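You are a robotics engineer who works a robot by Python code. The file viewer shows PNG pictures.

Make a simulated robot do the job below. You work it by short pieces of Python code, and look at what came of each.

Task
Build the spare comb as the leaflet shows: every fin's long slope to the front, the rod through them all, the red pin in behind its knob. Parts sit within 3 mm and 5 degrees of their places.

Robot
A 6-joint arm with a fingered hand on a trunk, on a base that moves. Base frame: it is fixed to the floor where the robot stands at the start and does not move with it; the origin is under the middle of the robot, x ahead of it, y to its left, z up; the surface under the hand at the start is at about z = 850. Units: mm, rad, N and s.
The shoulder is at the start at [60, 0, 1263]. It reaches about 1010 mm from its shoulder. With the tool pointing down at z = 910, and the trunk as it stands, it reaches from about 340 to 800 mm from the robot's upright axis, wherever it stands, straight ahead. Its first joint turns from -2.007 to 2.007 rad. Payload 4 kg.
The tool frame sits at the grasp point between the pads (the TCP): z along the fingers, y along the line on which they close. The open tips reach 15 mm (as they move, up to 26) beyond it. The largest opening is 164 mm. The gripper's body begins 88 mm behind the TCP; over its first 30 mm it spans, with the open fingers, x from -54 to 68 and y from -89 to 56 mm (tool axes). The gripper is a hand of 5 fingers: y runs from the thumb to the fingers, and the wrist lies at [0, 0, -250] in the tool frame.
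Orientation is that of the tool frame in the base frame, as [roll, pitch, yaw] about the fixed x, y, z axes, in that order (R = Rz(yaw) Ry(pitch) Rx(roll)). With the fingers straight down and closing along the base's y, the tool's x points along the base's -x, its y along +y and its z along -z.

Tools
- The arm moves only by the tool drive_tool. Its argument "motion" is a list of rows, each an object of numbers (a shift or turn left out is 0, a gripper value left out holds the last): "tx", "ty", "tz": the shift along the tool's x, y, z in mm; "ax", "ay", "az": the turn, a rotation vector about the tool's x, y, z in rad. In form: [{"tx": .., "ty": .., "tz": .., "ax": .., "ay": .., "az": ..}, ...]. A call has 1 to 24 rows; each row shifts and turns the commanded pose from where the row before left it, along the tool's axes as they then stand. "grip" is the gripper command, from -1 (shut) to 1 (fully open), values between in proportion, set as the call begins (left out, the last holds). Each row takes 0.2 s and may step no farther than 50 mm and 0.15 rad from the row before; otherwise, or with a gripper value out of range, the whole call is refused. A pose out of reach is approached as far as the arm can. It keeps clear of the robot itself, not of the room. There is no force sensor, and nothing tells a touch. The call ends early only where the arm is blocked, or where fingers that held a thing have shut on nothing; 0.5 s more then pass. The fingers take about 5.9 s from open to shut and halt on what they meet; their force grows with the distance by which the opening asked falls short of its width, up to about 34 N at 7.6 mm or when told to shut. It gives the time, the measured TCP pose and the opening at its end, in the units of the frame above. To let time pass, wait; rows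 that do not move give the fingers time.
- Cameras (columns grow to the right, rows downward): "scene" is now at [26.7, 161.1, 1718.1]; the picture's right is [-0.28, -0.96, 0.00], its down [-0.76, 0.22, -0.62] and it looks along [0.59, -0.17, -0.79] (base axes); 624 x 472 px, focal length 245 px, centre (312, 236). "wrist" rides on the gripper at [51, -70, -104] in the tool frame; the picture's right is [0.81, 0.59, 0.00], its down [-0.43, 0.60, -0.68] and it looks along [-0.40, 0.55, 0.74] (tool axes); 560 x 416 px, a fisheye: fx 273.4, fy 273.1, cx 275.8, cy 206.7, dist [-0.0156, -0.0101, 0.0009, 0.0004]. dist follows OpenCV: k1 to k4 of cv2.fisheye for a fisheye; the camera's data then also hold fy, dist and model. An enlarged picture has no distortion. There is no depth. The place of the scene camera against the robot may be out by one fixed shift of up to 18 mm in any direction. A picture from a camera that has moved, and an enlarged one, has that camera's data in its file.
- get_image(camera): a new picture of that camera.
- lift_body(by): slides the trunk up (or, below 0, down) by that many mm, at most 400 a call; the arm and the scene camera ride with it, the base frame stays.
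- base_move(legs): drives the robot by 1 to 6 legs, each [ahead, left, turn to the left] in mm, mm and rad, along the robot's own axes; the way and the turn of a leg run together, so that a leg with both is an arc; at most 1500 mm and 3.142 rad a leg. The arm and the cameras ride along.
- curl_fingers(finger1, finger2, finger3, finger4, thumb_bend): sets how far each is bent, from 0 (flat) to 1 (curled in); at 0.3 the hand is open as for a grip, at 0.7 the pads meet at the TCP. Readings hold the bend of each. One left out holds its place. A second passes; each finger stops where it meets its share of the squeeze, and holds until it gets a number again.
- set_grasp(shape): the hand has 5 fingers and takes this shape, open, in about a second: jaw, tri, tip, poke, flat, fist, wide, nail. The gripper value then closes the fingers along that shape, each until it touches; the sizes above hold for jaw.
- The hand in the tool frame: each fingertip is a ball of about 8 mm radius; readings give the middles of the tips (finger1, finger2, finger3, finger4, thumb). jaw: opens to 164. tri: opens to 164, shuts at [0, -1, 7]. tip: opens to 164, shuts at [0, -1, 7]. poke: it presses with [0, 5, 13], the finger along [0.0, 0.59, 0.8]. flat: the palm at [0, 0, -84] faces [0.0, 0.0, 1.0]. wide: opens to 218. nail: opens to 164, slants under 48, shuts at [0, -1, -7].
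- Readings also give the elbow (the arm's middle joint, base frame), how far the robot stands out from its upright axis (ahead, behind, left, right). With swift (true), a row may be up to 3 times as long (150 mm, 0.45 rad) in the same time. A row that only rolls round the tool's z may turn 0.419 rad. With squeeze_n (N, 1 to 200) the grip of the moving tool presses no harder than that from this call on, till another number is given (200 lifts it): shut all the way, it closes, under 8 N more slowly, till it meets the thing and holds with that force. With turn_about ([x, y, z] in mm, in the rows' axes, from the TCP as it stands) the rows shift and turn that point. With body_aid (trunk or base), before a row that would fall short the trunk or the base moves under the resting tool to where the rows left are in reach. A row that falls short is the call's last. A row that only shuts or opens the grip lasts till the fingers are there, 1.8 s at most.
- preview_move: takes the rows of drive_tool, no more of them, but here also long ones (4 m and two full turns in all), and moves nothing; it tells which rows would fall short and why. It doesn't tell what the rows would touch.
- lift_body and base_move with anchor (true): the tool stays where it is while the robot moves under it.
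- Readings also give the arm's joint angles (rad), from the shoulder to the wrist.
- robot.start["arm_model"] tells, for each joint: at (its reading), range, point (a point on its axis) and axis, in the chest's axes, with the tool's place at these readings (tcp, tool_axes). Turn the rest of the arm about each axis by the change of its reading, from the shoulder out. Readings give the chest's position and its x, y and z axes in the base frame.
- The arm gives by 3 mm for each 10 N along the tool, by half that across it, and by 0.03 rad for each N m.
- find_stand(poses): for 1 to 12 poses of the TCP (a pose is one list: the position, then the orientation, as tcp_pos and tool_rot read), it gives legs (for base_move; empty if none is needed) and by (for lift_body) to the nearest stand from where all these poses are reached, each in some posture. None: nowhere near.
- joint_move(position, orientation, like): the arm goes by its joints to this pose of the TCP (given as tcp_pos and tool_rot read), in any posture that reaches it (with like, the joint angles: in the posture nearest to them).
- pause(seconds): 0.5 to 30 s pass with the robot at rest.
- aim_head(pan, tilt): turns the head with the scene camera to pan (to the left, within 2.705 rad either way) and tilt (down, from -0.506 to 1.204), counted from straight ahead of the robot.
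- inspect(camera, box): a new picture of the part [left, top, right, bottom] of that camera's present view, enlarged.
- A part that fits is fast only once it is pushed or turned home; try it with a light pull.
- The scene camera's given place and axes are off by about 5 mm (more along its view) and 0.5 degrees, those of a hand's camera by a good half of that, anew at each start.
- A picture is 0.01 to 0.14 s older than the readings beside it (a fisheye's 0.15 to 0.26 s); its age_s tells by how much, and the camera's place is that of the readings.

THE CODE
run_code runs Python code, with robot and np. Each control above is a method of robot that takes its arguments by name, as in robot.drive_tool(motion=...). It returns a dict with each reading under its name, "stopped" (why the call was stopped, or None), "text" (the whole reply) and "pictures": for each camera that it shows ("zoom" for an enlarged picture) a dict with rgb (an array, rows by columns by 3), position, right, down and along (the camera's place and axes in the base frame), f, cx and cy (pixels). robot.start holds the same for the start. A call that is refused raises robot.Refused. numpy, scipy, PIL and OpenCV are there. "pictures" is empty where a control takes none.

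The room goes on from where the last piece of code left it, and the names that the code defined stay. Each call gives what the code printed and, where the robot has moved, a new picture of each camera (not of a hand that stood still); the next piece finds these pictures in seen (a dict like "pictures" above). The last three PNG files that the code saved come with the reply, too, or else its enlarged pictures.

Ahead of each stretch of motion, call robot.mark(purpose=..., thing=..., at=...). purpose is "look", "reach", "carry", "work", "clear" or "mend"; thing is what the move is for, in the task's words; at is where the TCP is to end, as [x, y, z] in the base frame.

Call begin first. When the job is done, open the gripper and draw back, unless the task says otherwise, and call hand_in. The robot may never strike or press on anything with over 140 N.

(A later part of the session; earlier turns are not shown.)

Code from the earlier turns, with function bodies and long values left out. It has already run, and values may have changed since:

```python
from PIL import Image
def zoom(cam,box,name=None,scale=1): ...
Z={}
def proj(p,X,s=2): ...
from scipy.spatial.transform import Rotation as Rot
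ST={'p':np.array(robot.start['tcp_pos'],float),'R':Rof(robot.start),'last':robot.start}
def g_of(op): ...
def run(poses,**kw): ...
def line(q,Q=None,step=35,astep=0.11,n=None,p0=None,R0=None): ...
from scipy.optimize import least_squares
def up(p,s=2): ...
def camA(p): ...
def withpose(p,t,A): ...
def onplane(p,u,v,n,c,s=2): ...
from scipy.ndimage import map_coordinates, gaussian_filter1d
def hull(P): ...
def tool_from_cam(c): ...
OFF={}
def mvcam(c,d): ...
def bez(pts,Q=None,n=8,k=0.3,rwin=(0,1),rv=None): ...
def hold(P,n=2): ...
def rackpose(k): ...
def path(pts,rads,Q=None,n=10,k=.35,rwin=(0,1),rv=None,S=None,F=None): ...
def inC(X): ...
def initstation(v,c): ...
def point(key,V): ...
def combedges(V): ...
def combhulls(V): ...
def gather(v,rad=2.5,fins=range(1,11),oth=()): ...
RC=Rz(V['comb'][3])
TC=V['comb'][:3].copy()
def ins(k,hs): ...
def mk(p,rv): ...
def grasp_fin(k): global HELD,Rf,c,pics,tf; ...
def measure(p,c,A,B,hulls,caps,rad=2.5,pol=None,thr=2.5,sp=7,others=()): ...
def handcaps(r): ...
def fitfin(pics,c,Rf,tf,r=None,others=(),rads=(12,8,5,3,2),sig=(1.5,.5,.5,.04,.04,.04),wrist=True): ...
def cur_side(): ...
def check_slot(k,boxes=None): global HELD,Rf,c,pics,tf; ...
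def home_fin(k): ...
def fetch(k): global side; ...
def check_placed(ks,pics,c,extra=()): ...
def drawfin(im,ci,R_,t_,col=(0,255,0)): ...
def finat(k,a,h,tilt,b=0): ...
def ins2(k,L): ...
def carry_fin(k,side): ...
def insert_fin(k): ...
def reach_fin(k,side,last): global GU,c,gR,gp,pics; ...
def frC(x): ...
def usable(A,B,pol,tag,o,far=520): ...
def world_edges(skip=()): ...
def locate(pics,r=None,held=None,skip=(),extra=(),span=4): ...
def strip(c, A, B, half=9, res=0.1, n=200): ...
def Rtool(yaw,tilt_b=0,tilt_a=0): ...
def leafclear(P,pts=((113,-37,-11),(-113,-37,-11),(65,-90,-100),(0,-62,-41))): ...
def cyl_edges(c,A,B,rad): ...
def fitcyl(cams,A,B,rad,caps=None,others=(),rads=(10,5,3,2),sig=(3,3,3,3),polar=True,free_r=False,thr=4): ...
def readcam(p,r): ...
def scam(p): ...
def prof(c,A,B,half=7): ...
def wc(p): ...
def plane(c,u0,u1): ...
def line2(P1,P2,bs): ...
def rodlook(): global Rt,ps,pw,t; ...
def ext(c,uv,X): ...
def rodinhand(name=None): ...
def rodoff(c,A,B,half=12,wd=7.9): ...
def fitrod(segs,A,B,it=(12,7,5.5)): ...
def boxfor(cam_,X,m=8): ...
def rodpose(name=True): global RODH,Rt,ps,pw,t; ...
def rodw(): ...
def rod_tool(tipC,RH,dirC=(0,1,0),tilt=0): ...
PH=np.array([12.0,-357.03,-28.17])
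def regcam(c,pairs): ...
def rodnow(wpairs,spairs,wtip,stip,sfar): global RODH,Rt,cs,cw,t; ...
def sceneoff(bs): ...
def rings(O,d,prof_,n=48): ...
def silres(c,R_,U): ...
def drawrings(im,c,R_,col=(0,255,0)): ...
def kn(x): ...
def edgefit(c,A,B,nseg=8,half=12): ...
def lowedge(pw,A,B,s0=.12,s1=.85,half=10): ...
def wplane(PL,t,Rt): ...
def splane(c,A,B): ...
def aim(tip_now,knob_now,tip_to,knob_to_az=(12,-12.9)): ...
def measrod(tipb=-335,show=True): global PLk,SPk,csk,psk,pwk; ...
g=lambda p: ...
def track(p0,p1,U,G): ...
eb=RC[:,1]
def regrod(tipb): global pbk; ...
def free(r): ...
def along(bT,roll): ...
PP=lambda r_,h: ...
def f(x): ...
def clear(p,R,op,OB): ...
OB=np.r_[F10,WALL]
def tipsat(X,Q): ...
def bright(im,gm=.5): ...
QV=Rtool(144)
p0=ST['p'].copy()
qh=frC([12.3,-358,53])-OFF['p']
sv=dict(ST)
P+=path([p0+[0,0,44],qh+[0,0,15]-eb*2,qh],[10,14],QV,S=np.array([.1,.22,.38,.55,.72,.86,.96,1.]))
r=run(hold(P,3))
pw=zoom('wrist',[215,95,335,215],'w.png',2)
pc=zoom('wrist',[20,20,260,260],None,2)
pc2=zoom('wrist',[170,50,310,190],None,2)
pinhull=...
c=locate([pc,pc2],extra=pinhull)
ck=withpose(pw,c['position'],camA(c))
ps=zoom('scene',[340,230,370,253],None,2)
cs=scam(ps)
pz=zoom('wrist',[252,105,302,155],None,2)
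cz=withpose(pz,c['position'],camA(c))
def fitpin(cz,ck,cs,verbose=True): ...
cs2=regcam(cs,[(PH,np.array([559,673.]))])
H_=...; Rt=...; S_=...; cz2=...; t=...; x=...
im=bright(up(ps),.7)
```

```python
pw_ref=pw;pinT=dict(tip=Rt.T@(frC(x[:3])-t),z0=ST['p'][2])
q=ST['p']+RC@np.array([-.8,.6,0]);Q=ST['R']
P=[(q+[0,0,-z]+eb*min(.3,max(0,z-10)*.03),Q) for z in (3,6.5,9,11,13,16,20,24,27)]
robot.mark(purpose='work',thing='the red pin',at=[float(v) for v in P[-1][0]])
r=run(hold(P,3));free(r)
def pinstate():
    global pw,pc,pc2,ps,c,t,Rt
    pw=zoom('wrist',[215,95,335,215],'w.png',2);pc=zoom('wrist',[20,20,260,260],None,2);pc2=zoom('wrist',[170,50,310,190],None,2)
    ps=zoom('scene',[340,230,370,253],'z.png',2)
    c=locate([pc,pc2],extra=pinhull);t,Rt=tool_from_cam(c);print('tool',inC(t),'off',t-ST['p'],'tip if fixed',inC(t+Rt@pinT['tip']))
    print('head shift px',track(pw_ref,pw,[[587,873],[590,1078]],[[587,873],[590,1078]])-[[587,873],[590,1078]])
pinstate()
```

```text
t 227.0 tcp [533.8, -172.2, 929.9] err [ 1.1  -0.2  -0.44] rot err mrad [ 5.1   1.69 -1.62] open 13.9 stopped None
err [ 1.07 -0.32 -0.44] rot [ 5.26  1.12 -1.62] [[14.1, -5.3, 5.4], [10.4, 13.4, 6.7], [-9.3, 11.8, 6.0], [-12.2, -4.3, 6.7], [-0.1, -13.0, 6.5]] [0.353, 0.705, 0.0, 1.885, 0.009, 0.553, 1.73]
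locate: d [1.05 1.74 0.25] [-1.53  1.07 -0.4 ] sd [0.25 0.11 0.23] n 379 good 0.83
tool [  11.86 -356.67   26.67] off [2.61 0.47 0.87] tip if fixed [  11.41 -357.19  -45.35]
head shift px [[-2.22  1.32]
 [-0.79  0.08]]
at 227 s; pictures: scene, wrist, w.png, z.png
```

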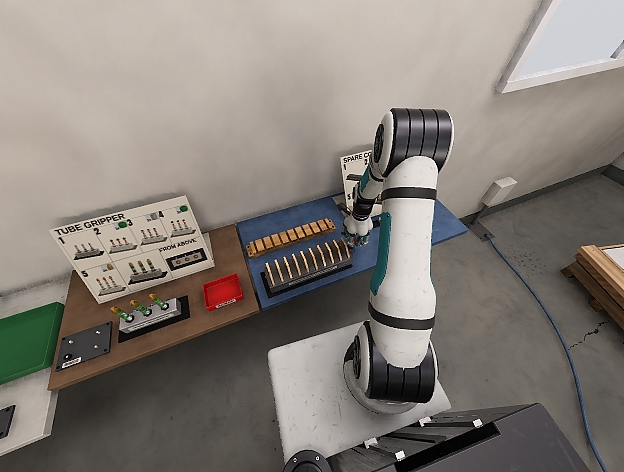

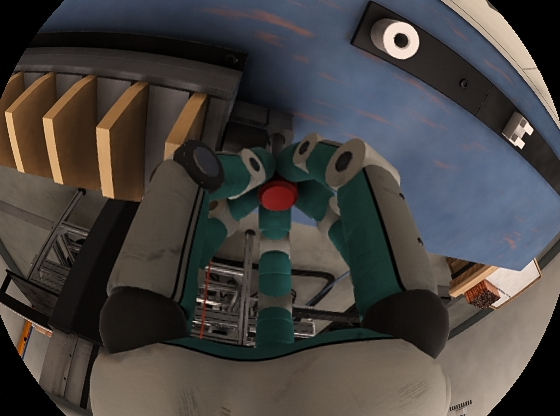

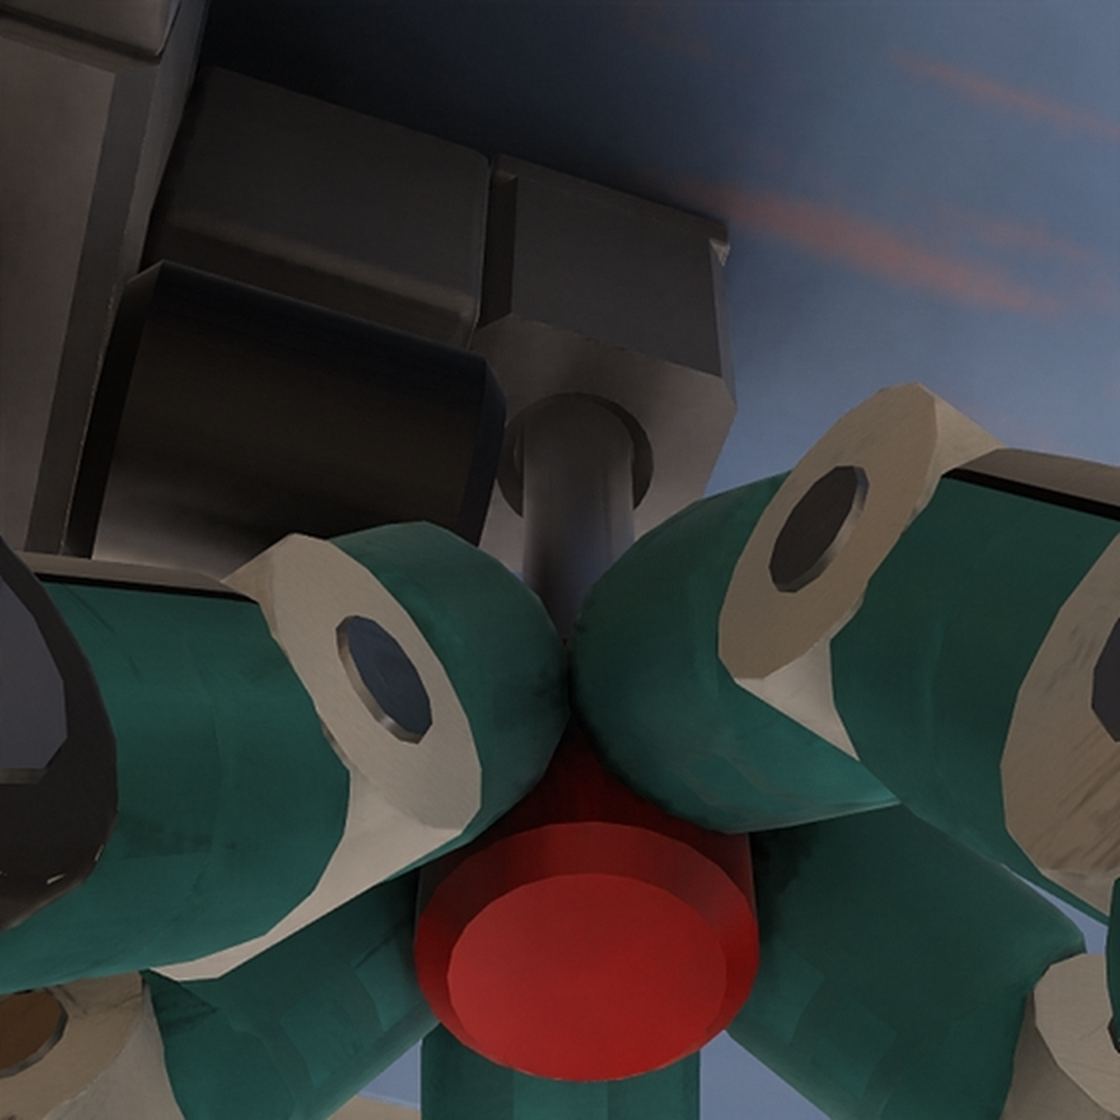

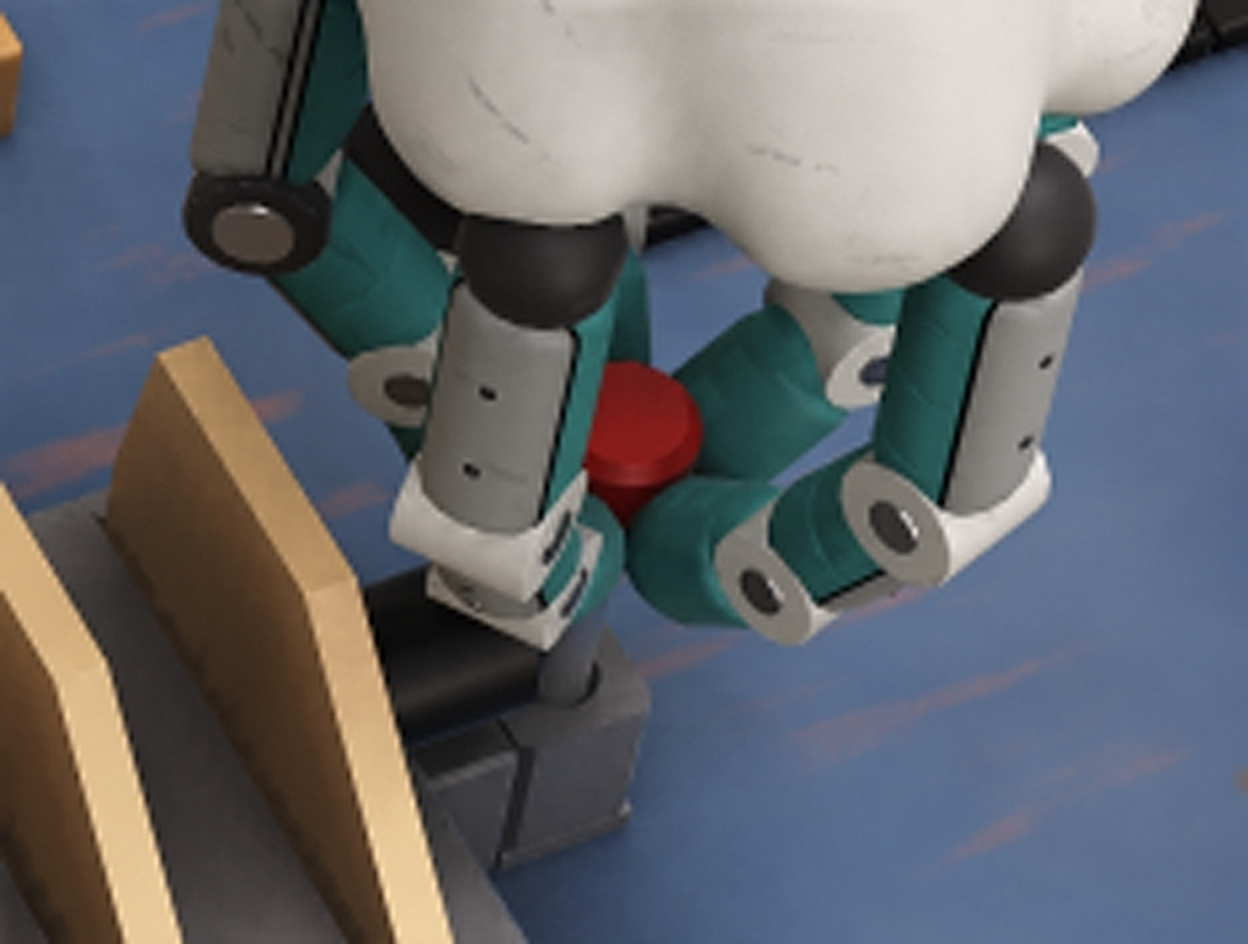

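```python
q=ST['p']+[0,0,-7.5]
print('clearance to fin',clear(t+[0,0,-7.5],Rt,14,OB))
robot.mark(purpose='work',thing='the red pin',at=[float(v) for v in q])
r=run(hold(line(q,n=4),3));free(r)
pinstate()
```

```text
clearance to fin 3.9
t 228.5 tcp [534.1, -171.3, 924.6] err [1.4  0.7  1.76] rot err mrad [5.97 1.2  0.38] open 14.0 stopped None
err [1.47 0.54 1.76] rot [6.07 0.54 0.38] [[14.5, -3.6, 6.1], [10.4, 13.4, 6.7], [-9.3, 11.8, 6.0], [-12.2, -4.3, 6.7], [-0.1, -13.0, 6.5]] [0.353, 0.719, 0.0, 1.881, 0.01, 0.543, 1.73]
locate: d [0.8  0.28 0.37] [-2.23  0.12 -2.11] sd [0.22 0.13 0.21] n 360 good 0.84
tool [  11.87 -356.44   21.13] off [2.6  0.7  2.83] tip if fixed [  11.51 -356.99  -50.89]
head shift px [[-11.8   11.97]
 [-42.33  22.92]]
at 229 s; pictures: scene, wrist, w.png, z.png
```

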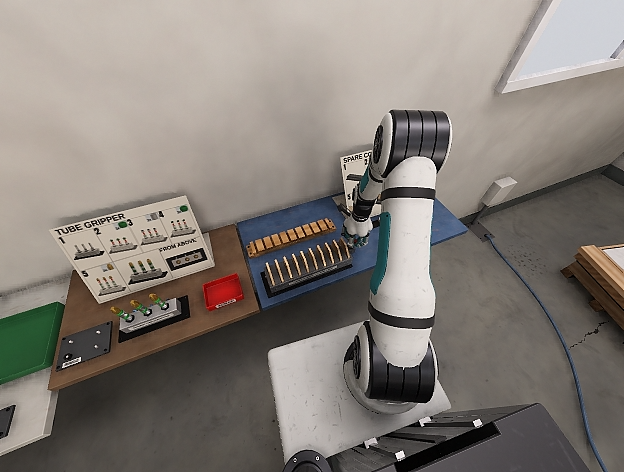

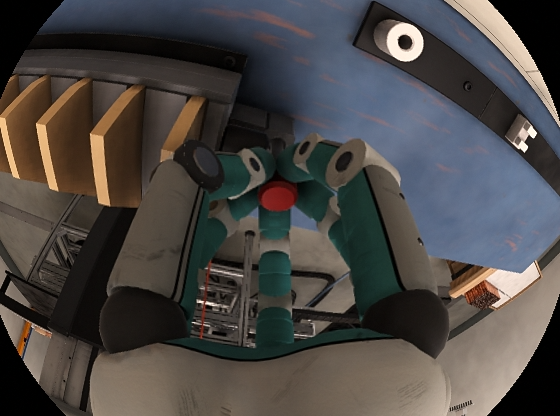

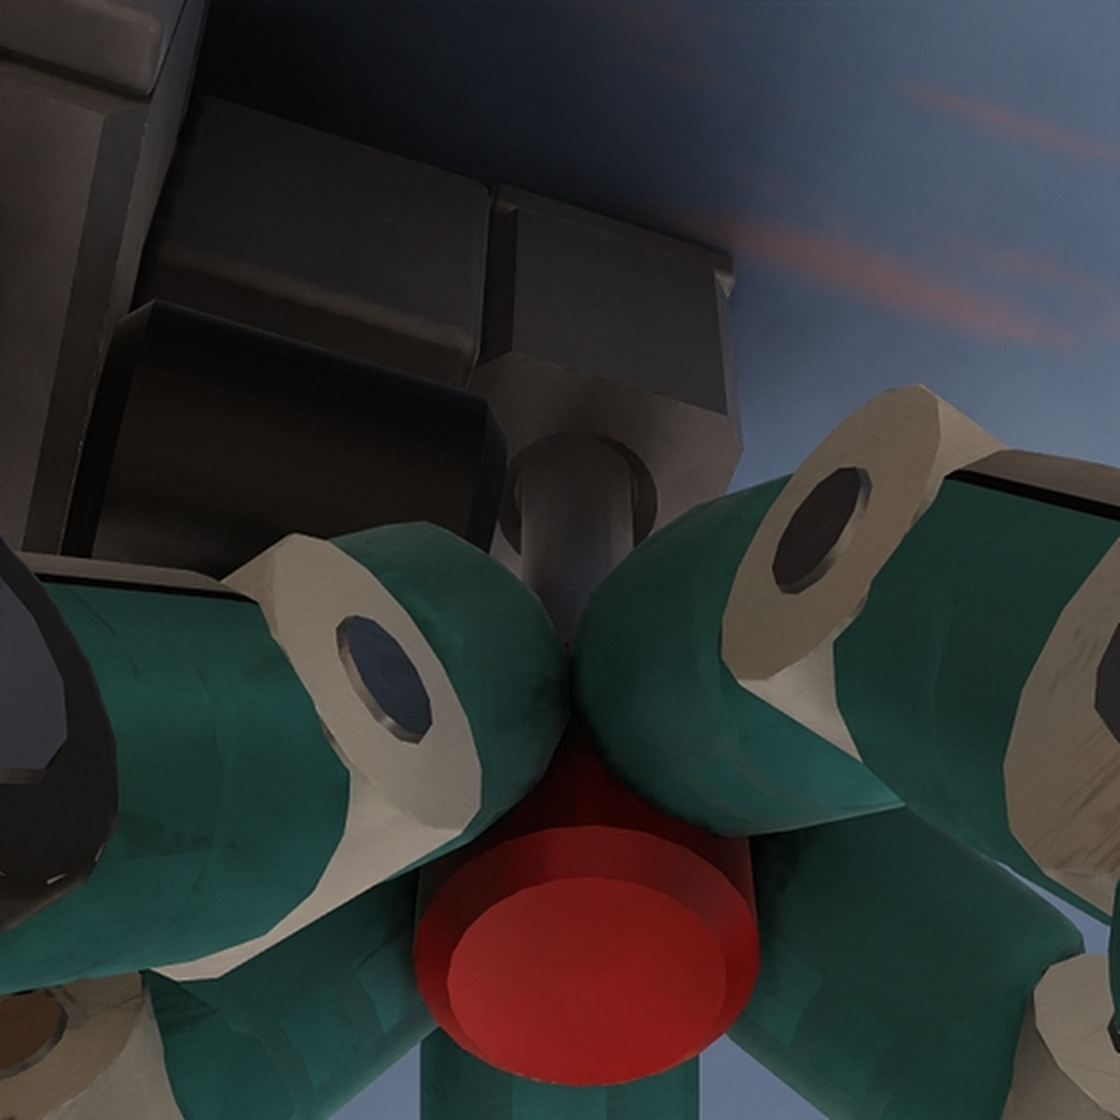

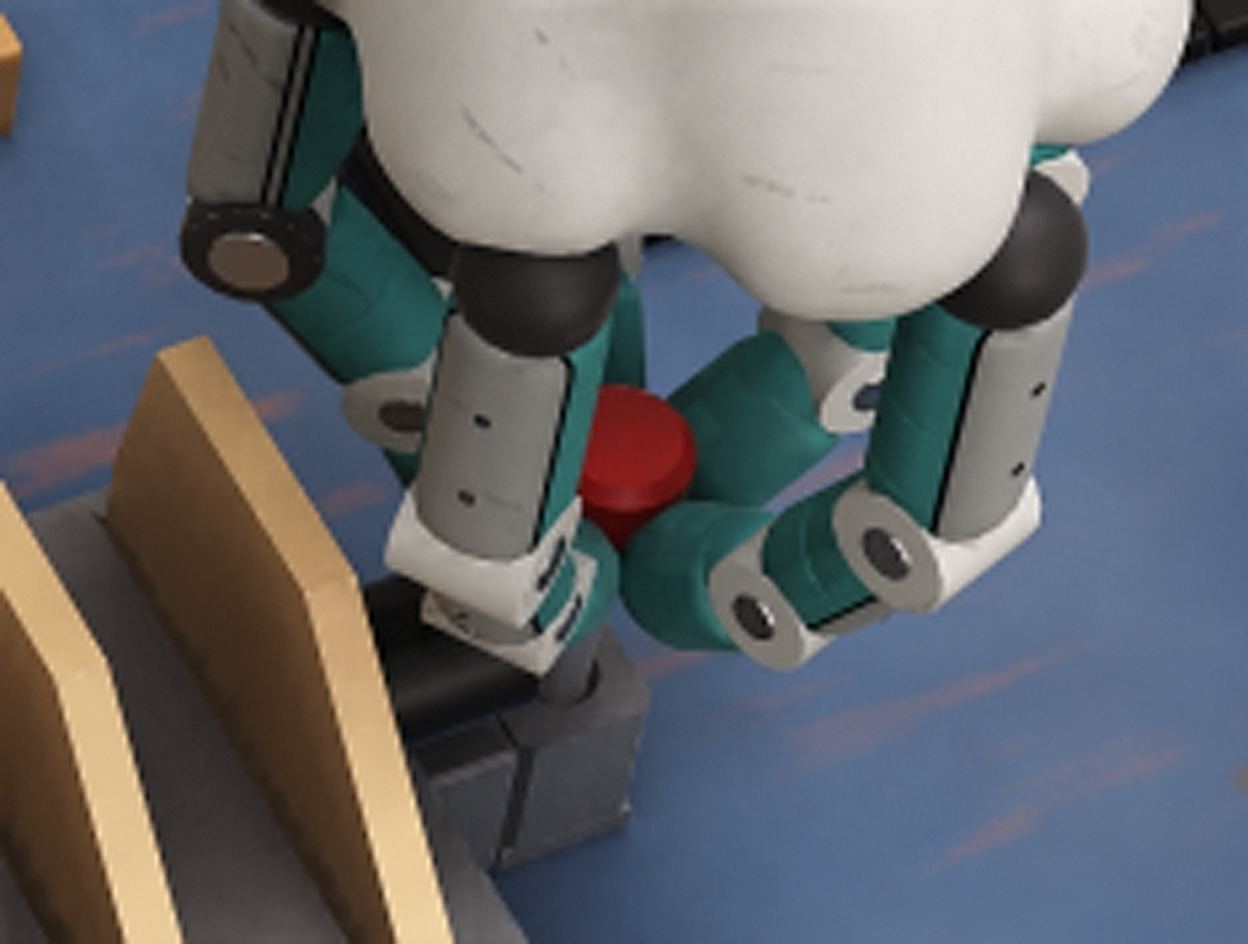

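```python
out=[]
for k in ('end9','end10'):
    p=Z[k];c_=p.get('c',p);im=bright(up(p),.5);im2=im.copy()
    for dep,col in ((18,(255,0,0)),(22,(0,255,0)),(26,(0,128,255))): drawrings(im2,c_,rings(frC(PH),-RC[:,2],[(dep,4.5)]),col)
    u=proj(c_,frC(PH)).astype(int);h=110 if k=='end9' else 80
    out.append(np.hstack([np.array(Image.fromarray(i_).crop((u[0]-h,u[1]-h,u[0]+h,u[1]+h)).resize((560,560),Image.LANCZOS)) for i_ in (im,im2)]))
Image.fromarray(np.vstack(out)).save('a.png')
Image.fromarray(up(Z['leaf'])).save('b.png')
Image.fromarray(up(Z['lf8'])).save('c.png')
for uv in ((737,262),(720,236),(706,228)): print(uv)
ckk=withpose(pw,c['position'],camA(c))
for uv in ((600,214),(600,232)): print('block side',inC(onplane(ckk,*uv,RC[:,0],RC[:,0]@TC+22)))
```

```text
(737, 262)
(720, 236)
(706, 228)
block side [  22.   -355.47  -54.63]
block side [  22.   -355.45  -51.27]
at 229 s; pictures: a.png, b.png, c.png
```

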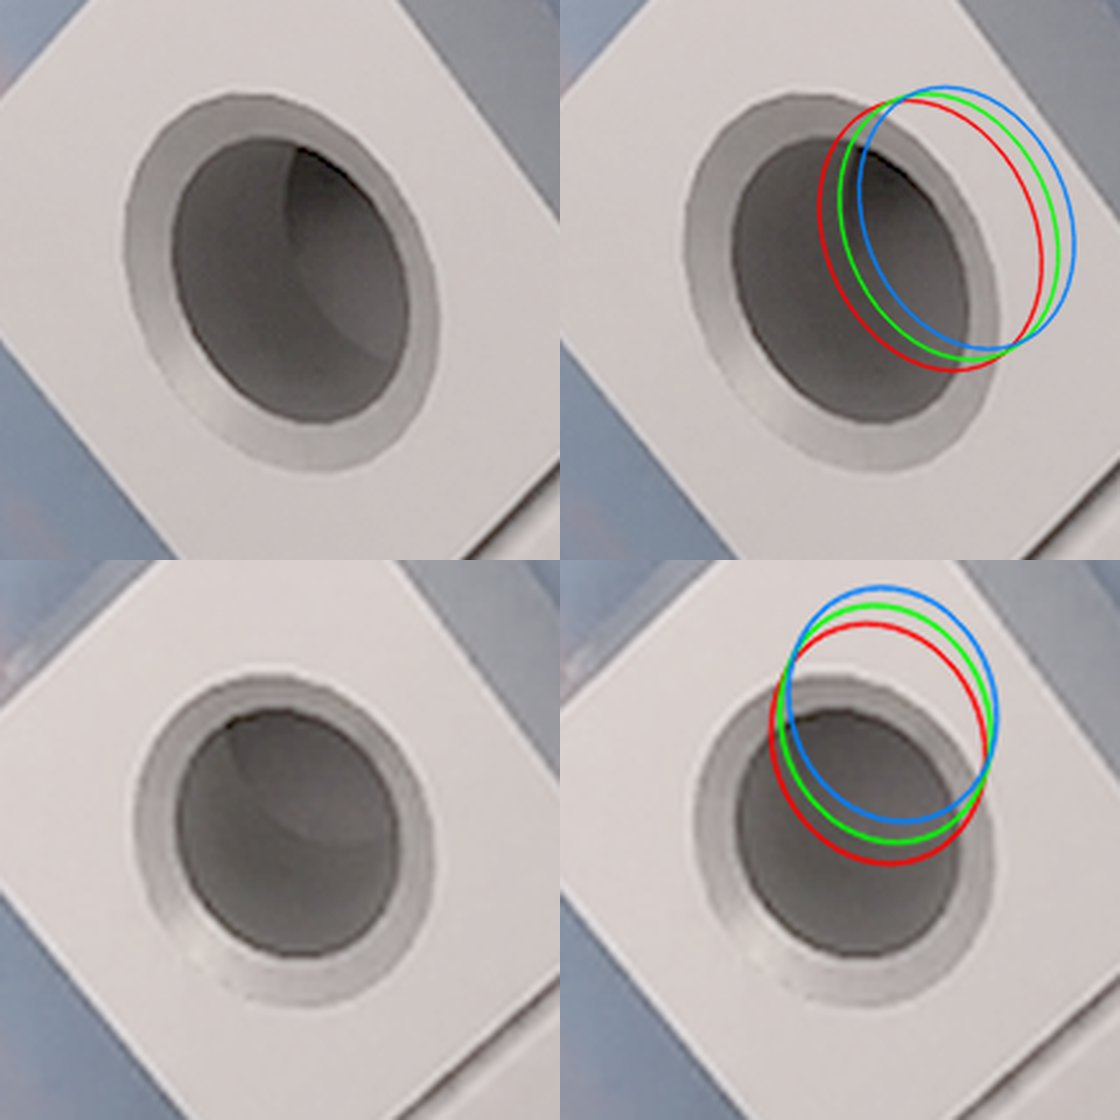

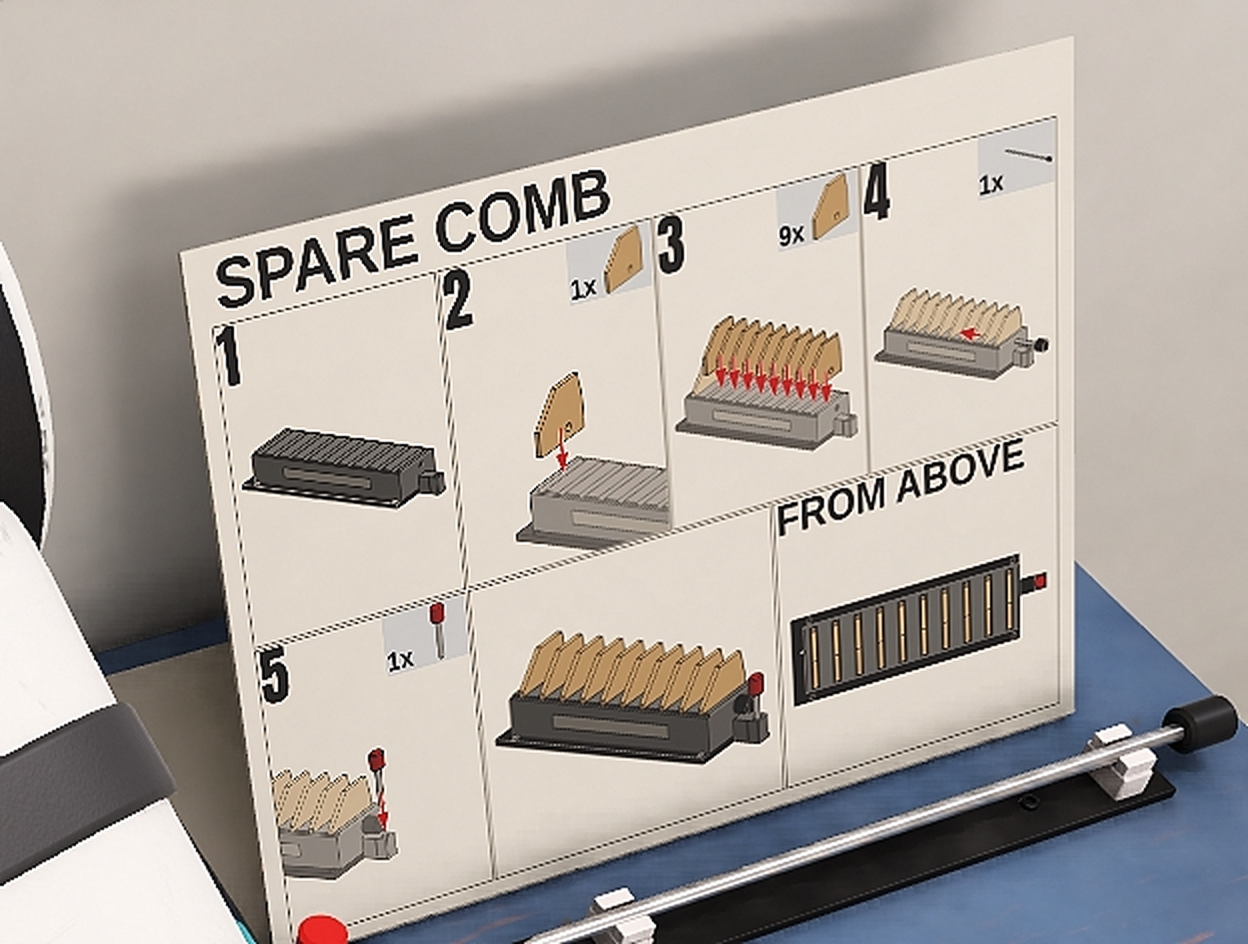

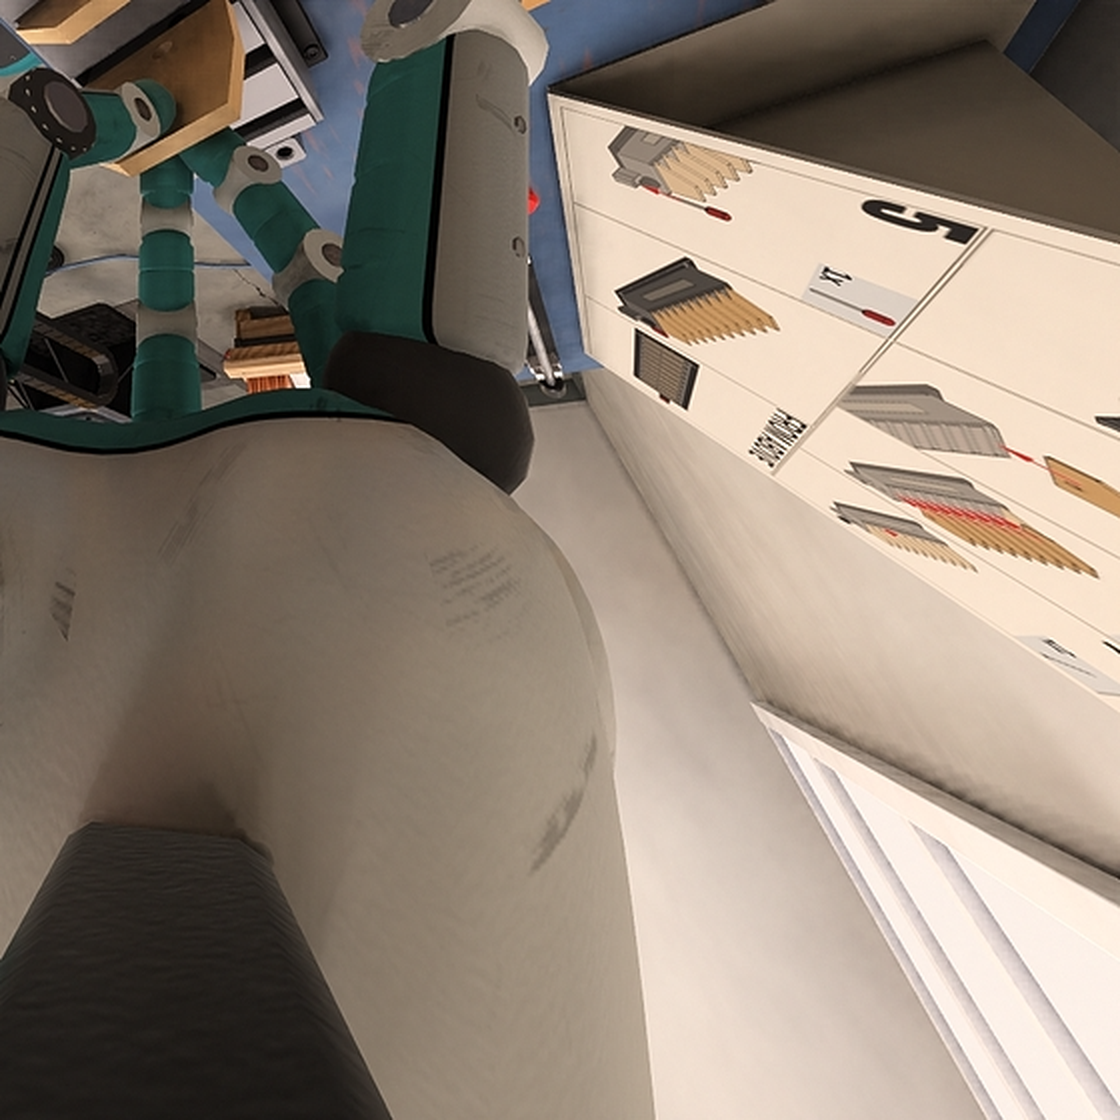

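```python
def headtop(p):
    im=up(p).astype(float);col=(im[1000:,575:600,0]-im[1000:,575:600,1]).mean(1);return 1000+int(np.argmin(gaussian_filter1d(col,1.5,order=1)))
print('head edge ref',headtop(pw_ref),'now',headtop(pw))
zs=ST['p'].copy()
robot.mark(purpose='work',thing='the red pin',at=[float(v) for v in zs+[0,0,2]])
r=run(hold(line(zs+[0,0,-3.5],n=2),3));free(r);pinstate();print('pressed: head edge',headtop(pw))
zt=inC(t)[2];slip=(headtop(pw)-headtop(pw_ref))/11.5;zn=TC[2]+zt-0.87
print('slip',slip,'neutral command z',zn)
q=ST['p'].copy();q[2]=zn+1.6
r=run(hold(line(q,n=3),3));free(r);pinstate();print('pulled: head edge',headtop(pw))
```

```text
head edge ref 1081 now 1085
t 229.6 tcp [534.4, -171.4, 926.3] err [1.7  0.6  6.96] rot err mrad [ 4.98 -0.54  0.39] open 13.7 stopped None
err [1.75 0.41 6.96] rot [ 4.89 -1.08  0.39] [[14.5, -3.6, 6.1], [10.4, 13.4, 6.7], [-9.3, 11.8, 6.0], [-12.2, -4.3, 6.7], [-0.1, -13.0, 6.5]] [0.353, 0.723, 0.0, 1.876, 0.009, 0.545, 1.73]
locate: d [ 1.71  0.87 -0.43] [-1.48  0.67 -2.06] sd [0.23 0.14 0.22] n 345 good 0.83
tool [  12.66 -356.74   20.77] off [3.42 0.48 5.97] tip if fixed [  12.37 -357.34  -51.25]
head shift px [[-1.16  5.46]
 [-0.7   5.11]]
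pressed: head edge 1088
slip 0.6086956521739131 neutral command z 924.4438164435147
t 231.1 tcp [533.4, -171.2, 926.4] err [0.7  0.8  0.36] rot err mrad [ 5.48  0.33 -0.62] open 13.7 stopped None
err [0.78 0.71 0.36] rot [ 5.48 -0.27 -0.62] [[15.0, -5.0, 6.1], [10.4, 13.4, 6.7], [-9.3, 11.8, 6.0], [-12.2, -4.3, 6.7], [-0.1, -13.0, 6.5]] [0.351, 0.716, 0.0, 1.881, 0.009, 0.546, 1.731]
locate: d [ 1.07  0.4  -0.3 ] [-2.11  0.6  -2.01] sd [0.23 0.13 0.22] n 359 good 0.83
tool [  12.39 -356.13   22.42] off [3.08 1.07 0.91] tip if fixed [  11.96 -356.67  -49.6 ]
head shift px [[-0.21 -0.29]
 [-0.4   0.8 ]]
pulled: head edge 1082
at 231 s; pictures: scene, wrist, w.png, z.png
```

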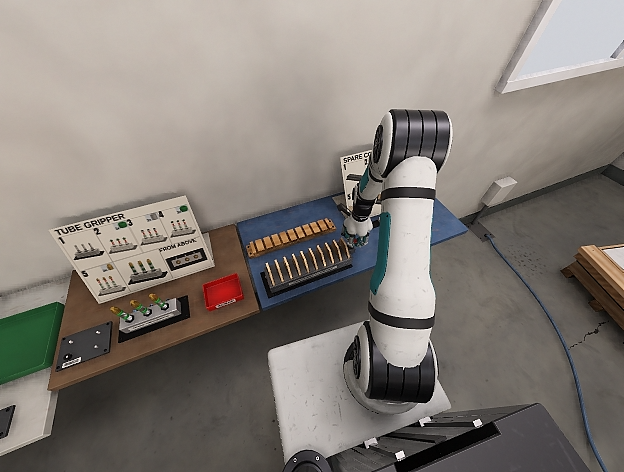

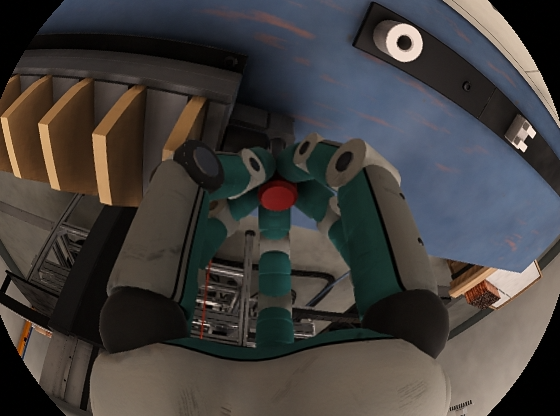

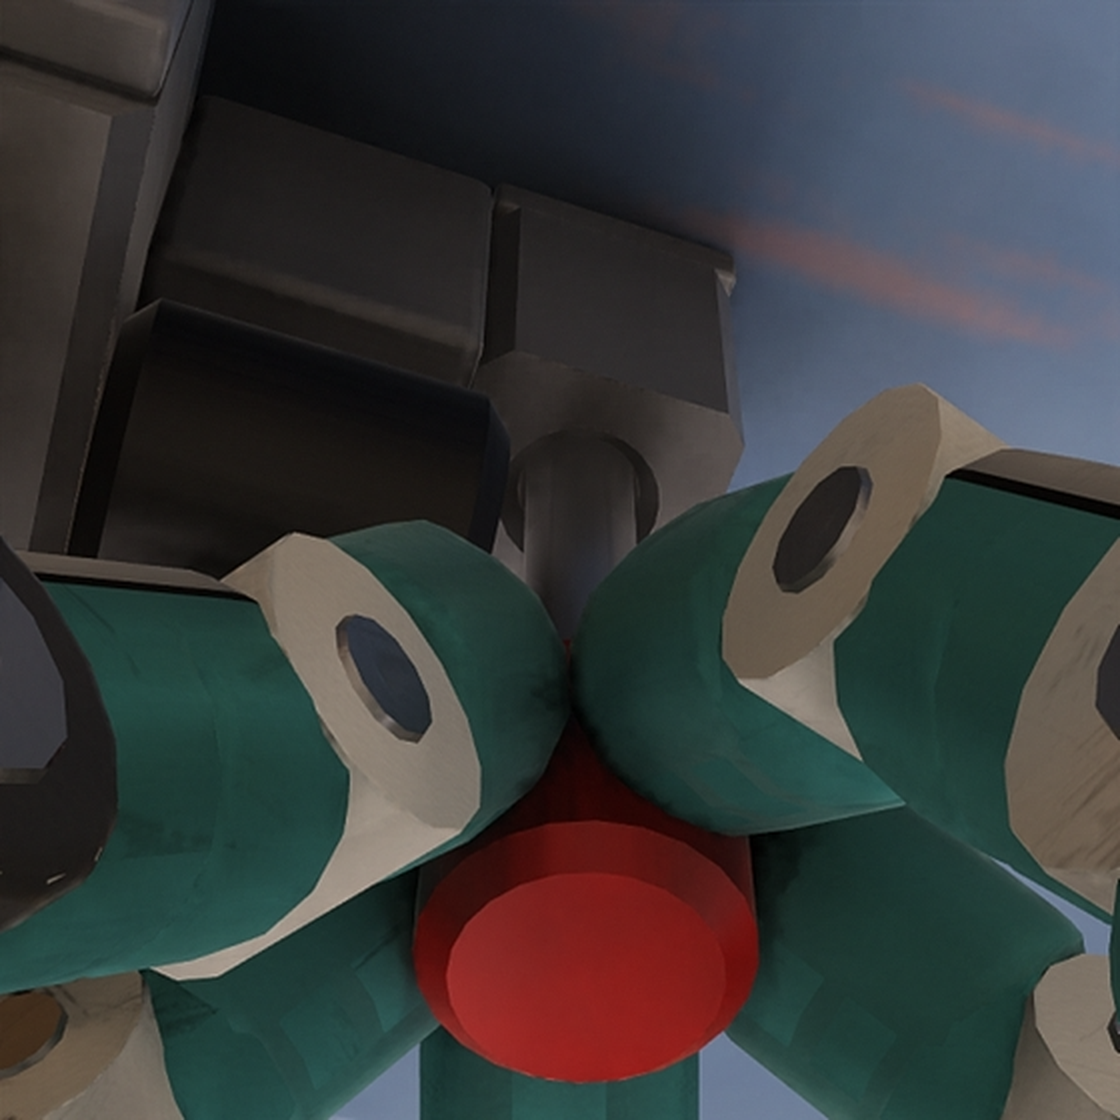

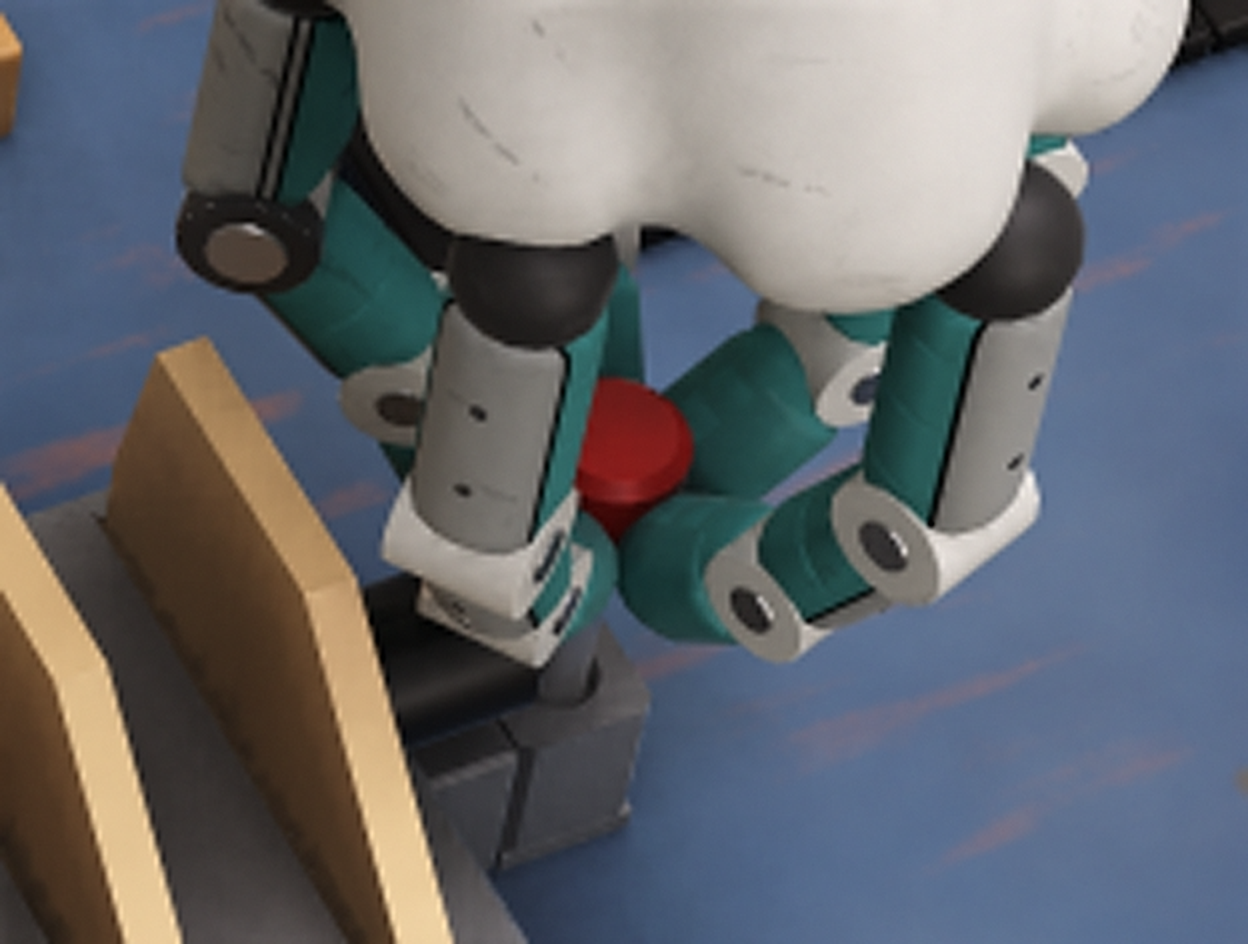

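```python
zb=zn+0.55   # command height at which the pin just touches bottom
base=ST['p']+RC@np.array([0,-.35,0]);base[2]=zb;Q=ST['R']
robot.mark(purpose='work',thing='the red pin',at=[float(v) for v in base])
r=run(hold([(base+[0,0,3],Q)],3));pinstate();held=(t-ST['p'])[2]<-0.2 or headtop(pw)<1074;print('held',held,headtop(pw))
if not held:
    P=[(base+[0,0,z],Q) for z in (9,18,24,25,23,21,18,13,8,4,1,-2,-5,-8)]
    r=run(hold(P,3),grip=-1,squeeze_n=26);free(r);pinstate();print('pressed: head edge',headtop(pw))
```

```text
t 232.0 tcp [533.1, -173.3, 928.1] err [ 0.36 -0.96  0.11] rot err mrad [ 5.48  0.33 -0.62] open 13.7 stopped None
locate: d [1.55 1.27 0.37] [-1.48  1.08 -1.1 ] sd [0.25 0.12 0.23] n 369 good 0.83
tool [  12.12 -356.81   24.41] off [2.84 0.7  0.96] tip if fixed [  11.7  -357.33  -47.61]
head shift px [[0.75 0.42]
 [1.8  0.63]]
held False 1081
t 235.5 tcp [533.5, -172.7, 925.6] err [ 0.76 -0.36  8.61] rot err mrad [-2.25  1.29 -0.61] open 14.4 stopped None
err [ 0.72 -0.44  8.61] rot [-2.1   1.52 -0.61] [[13.9, -4.5, 6.1], [10.4, 13.4, 6.7], [-7.9, 12.2, 6.2], [-11.8, -2.7, 5.7], [-0.1, -13.0, 6.5]] [0.349, 0.724, 0.0, 1.876, -0.003, 0.541, 1.744]
locate: d [ 1.9   1.02 -0.32] [-1.1   0.06 -0.98] sd [0.22 0.14 0.21] n 339 good 0.85
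tool [  12.59 -356.8    20.29] off [3.31 0.77 7.83] tip if fixed [  12.14 -357.86  -51.73]
head shift px [[ 7.27 11.91]
 [ 8.01 13.44]]
pressed: head edge 1094
at 236 s; pictures: scene, wrist, w.png, z.png
```

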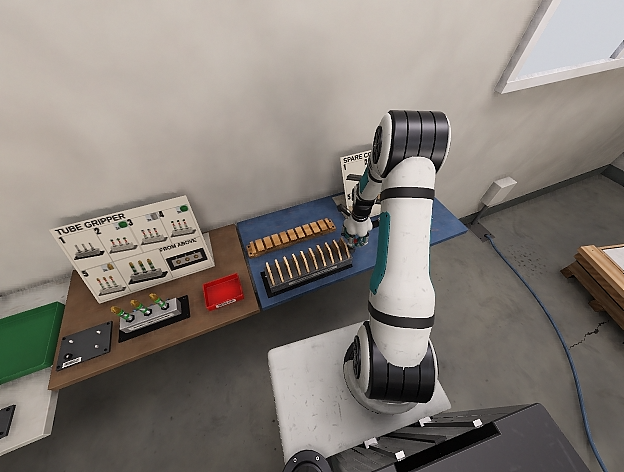

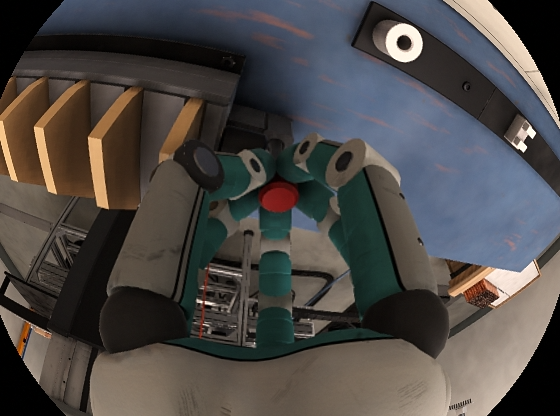

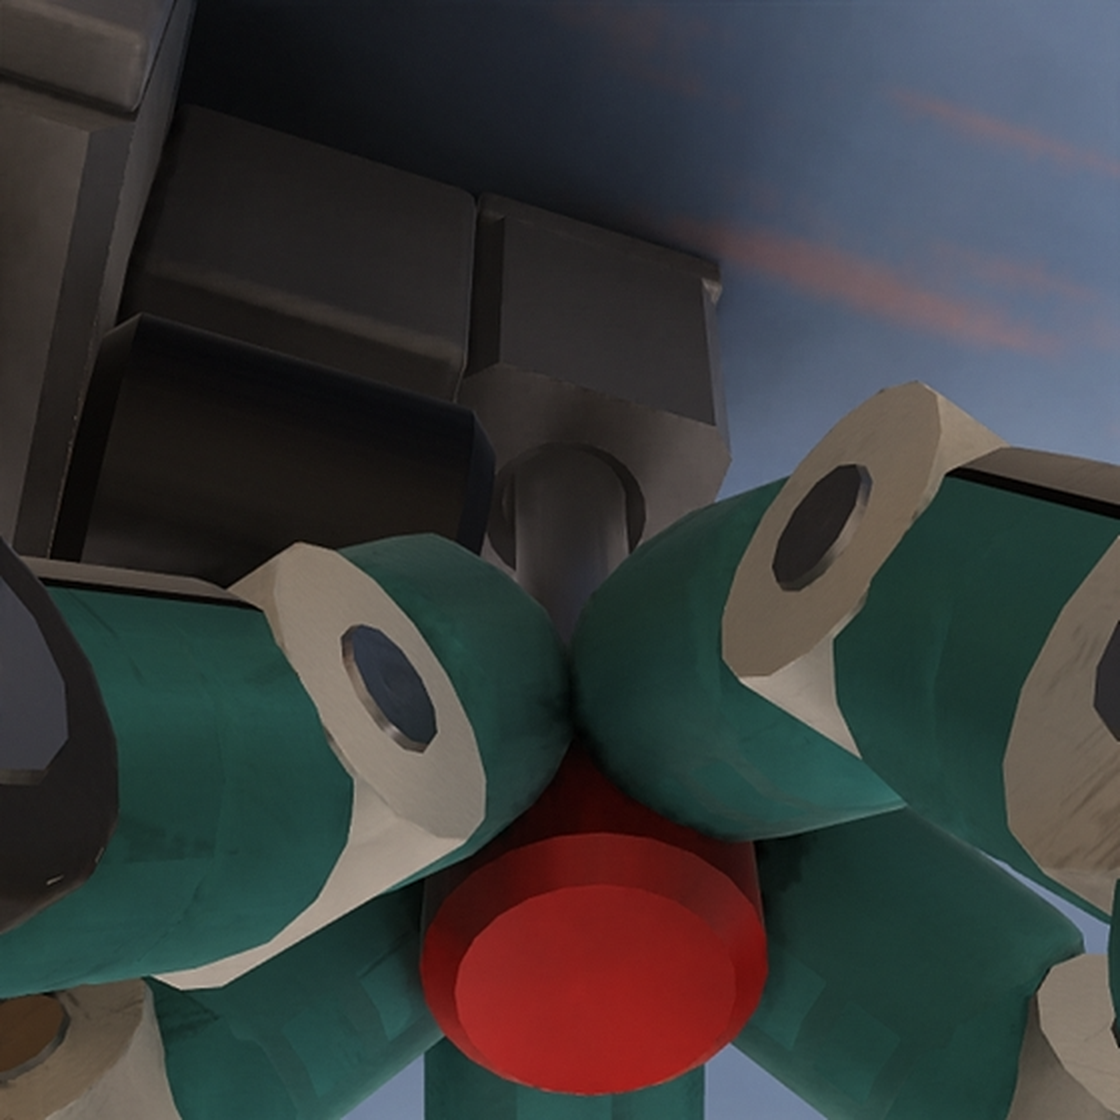

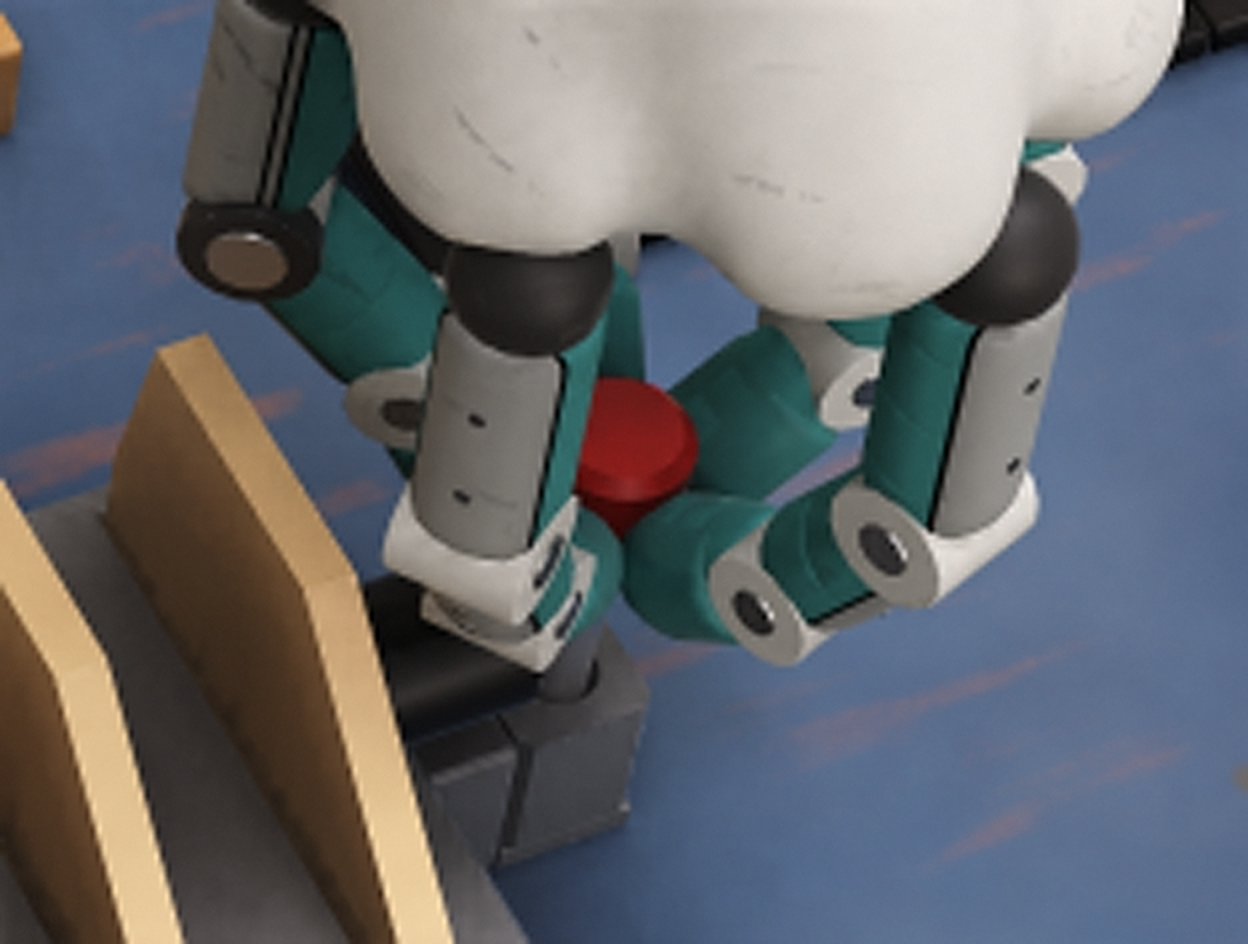

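```python
qf=frC([5,-440,135])-OFF['p']
robot.mark(purpose='clear',thing='the red pin',at=[float(v) for v in qf])
r=run([(base+[0,0,-3],Q),(base+[0,0,-.8],Q)])
P=[(base+[0,0,-.6],Q),(base+[0,0,-.4],Q),(base+[0,0,0]-eb*.7,Q),(base+[0,0,3]-eb*1.3,Q),(base+[0,0,12]-eb*1.5,Q),(base+[0,0,27]-eb*1.5,Q)]
sv=dict(ST);ST['p']=P[-1][0]
P+=bez([base+[0,0,75],qf],Q,n=6,k=.25);ST.update(sv)
r=run(hold(P,3),grip=g_of(31))
ps=zoom('scene',[250,210,385,312],'z.png',2)
ps2=zoom('scene',[335,225,371,252],'z2.png',2)
pw=zoom('wrist',[20,10,260,250],'w.png',2)
```

```text
t 236.0 tcp [533.2, -172.7, 926.0] err [ 0.46 -0.36  1.81] rot err mrad [ 0.6   4.26 -1.61] open 14.4 stopped None
t 240.0 tcp [535.6, -254.9, 1039.7] err [0.27 0.21 0.36] rot err mrad [ 0.6   4.26 -1.61] open 31.6 stopped None
at 240 s; pictures: scene, wrist, z.png, z2.png, w.png
```

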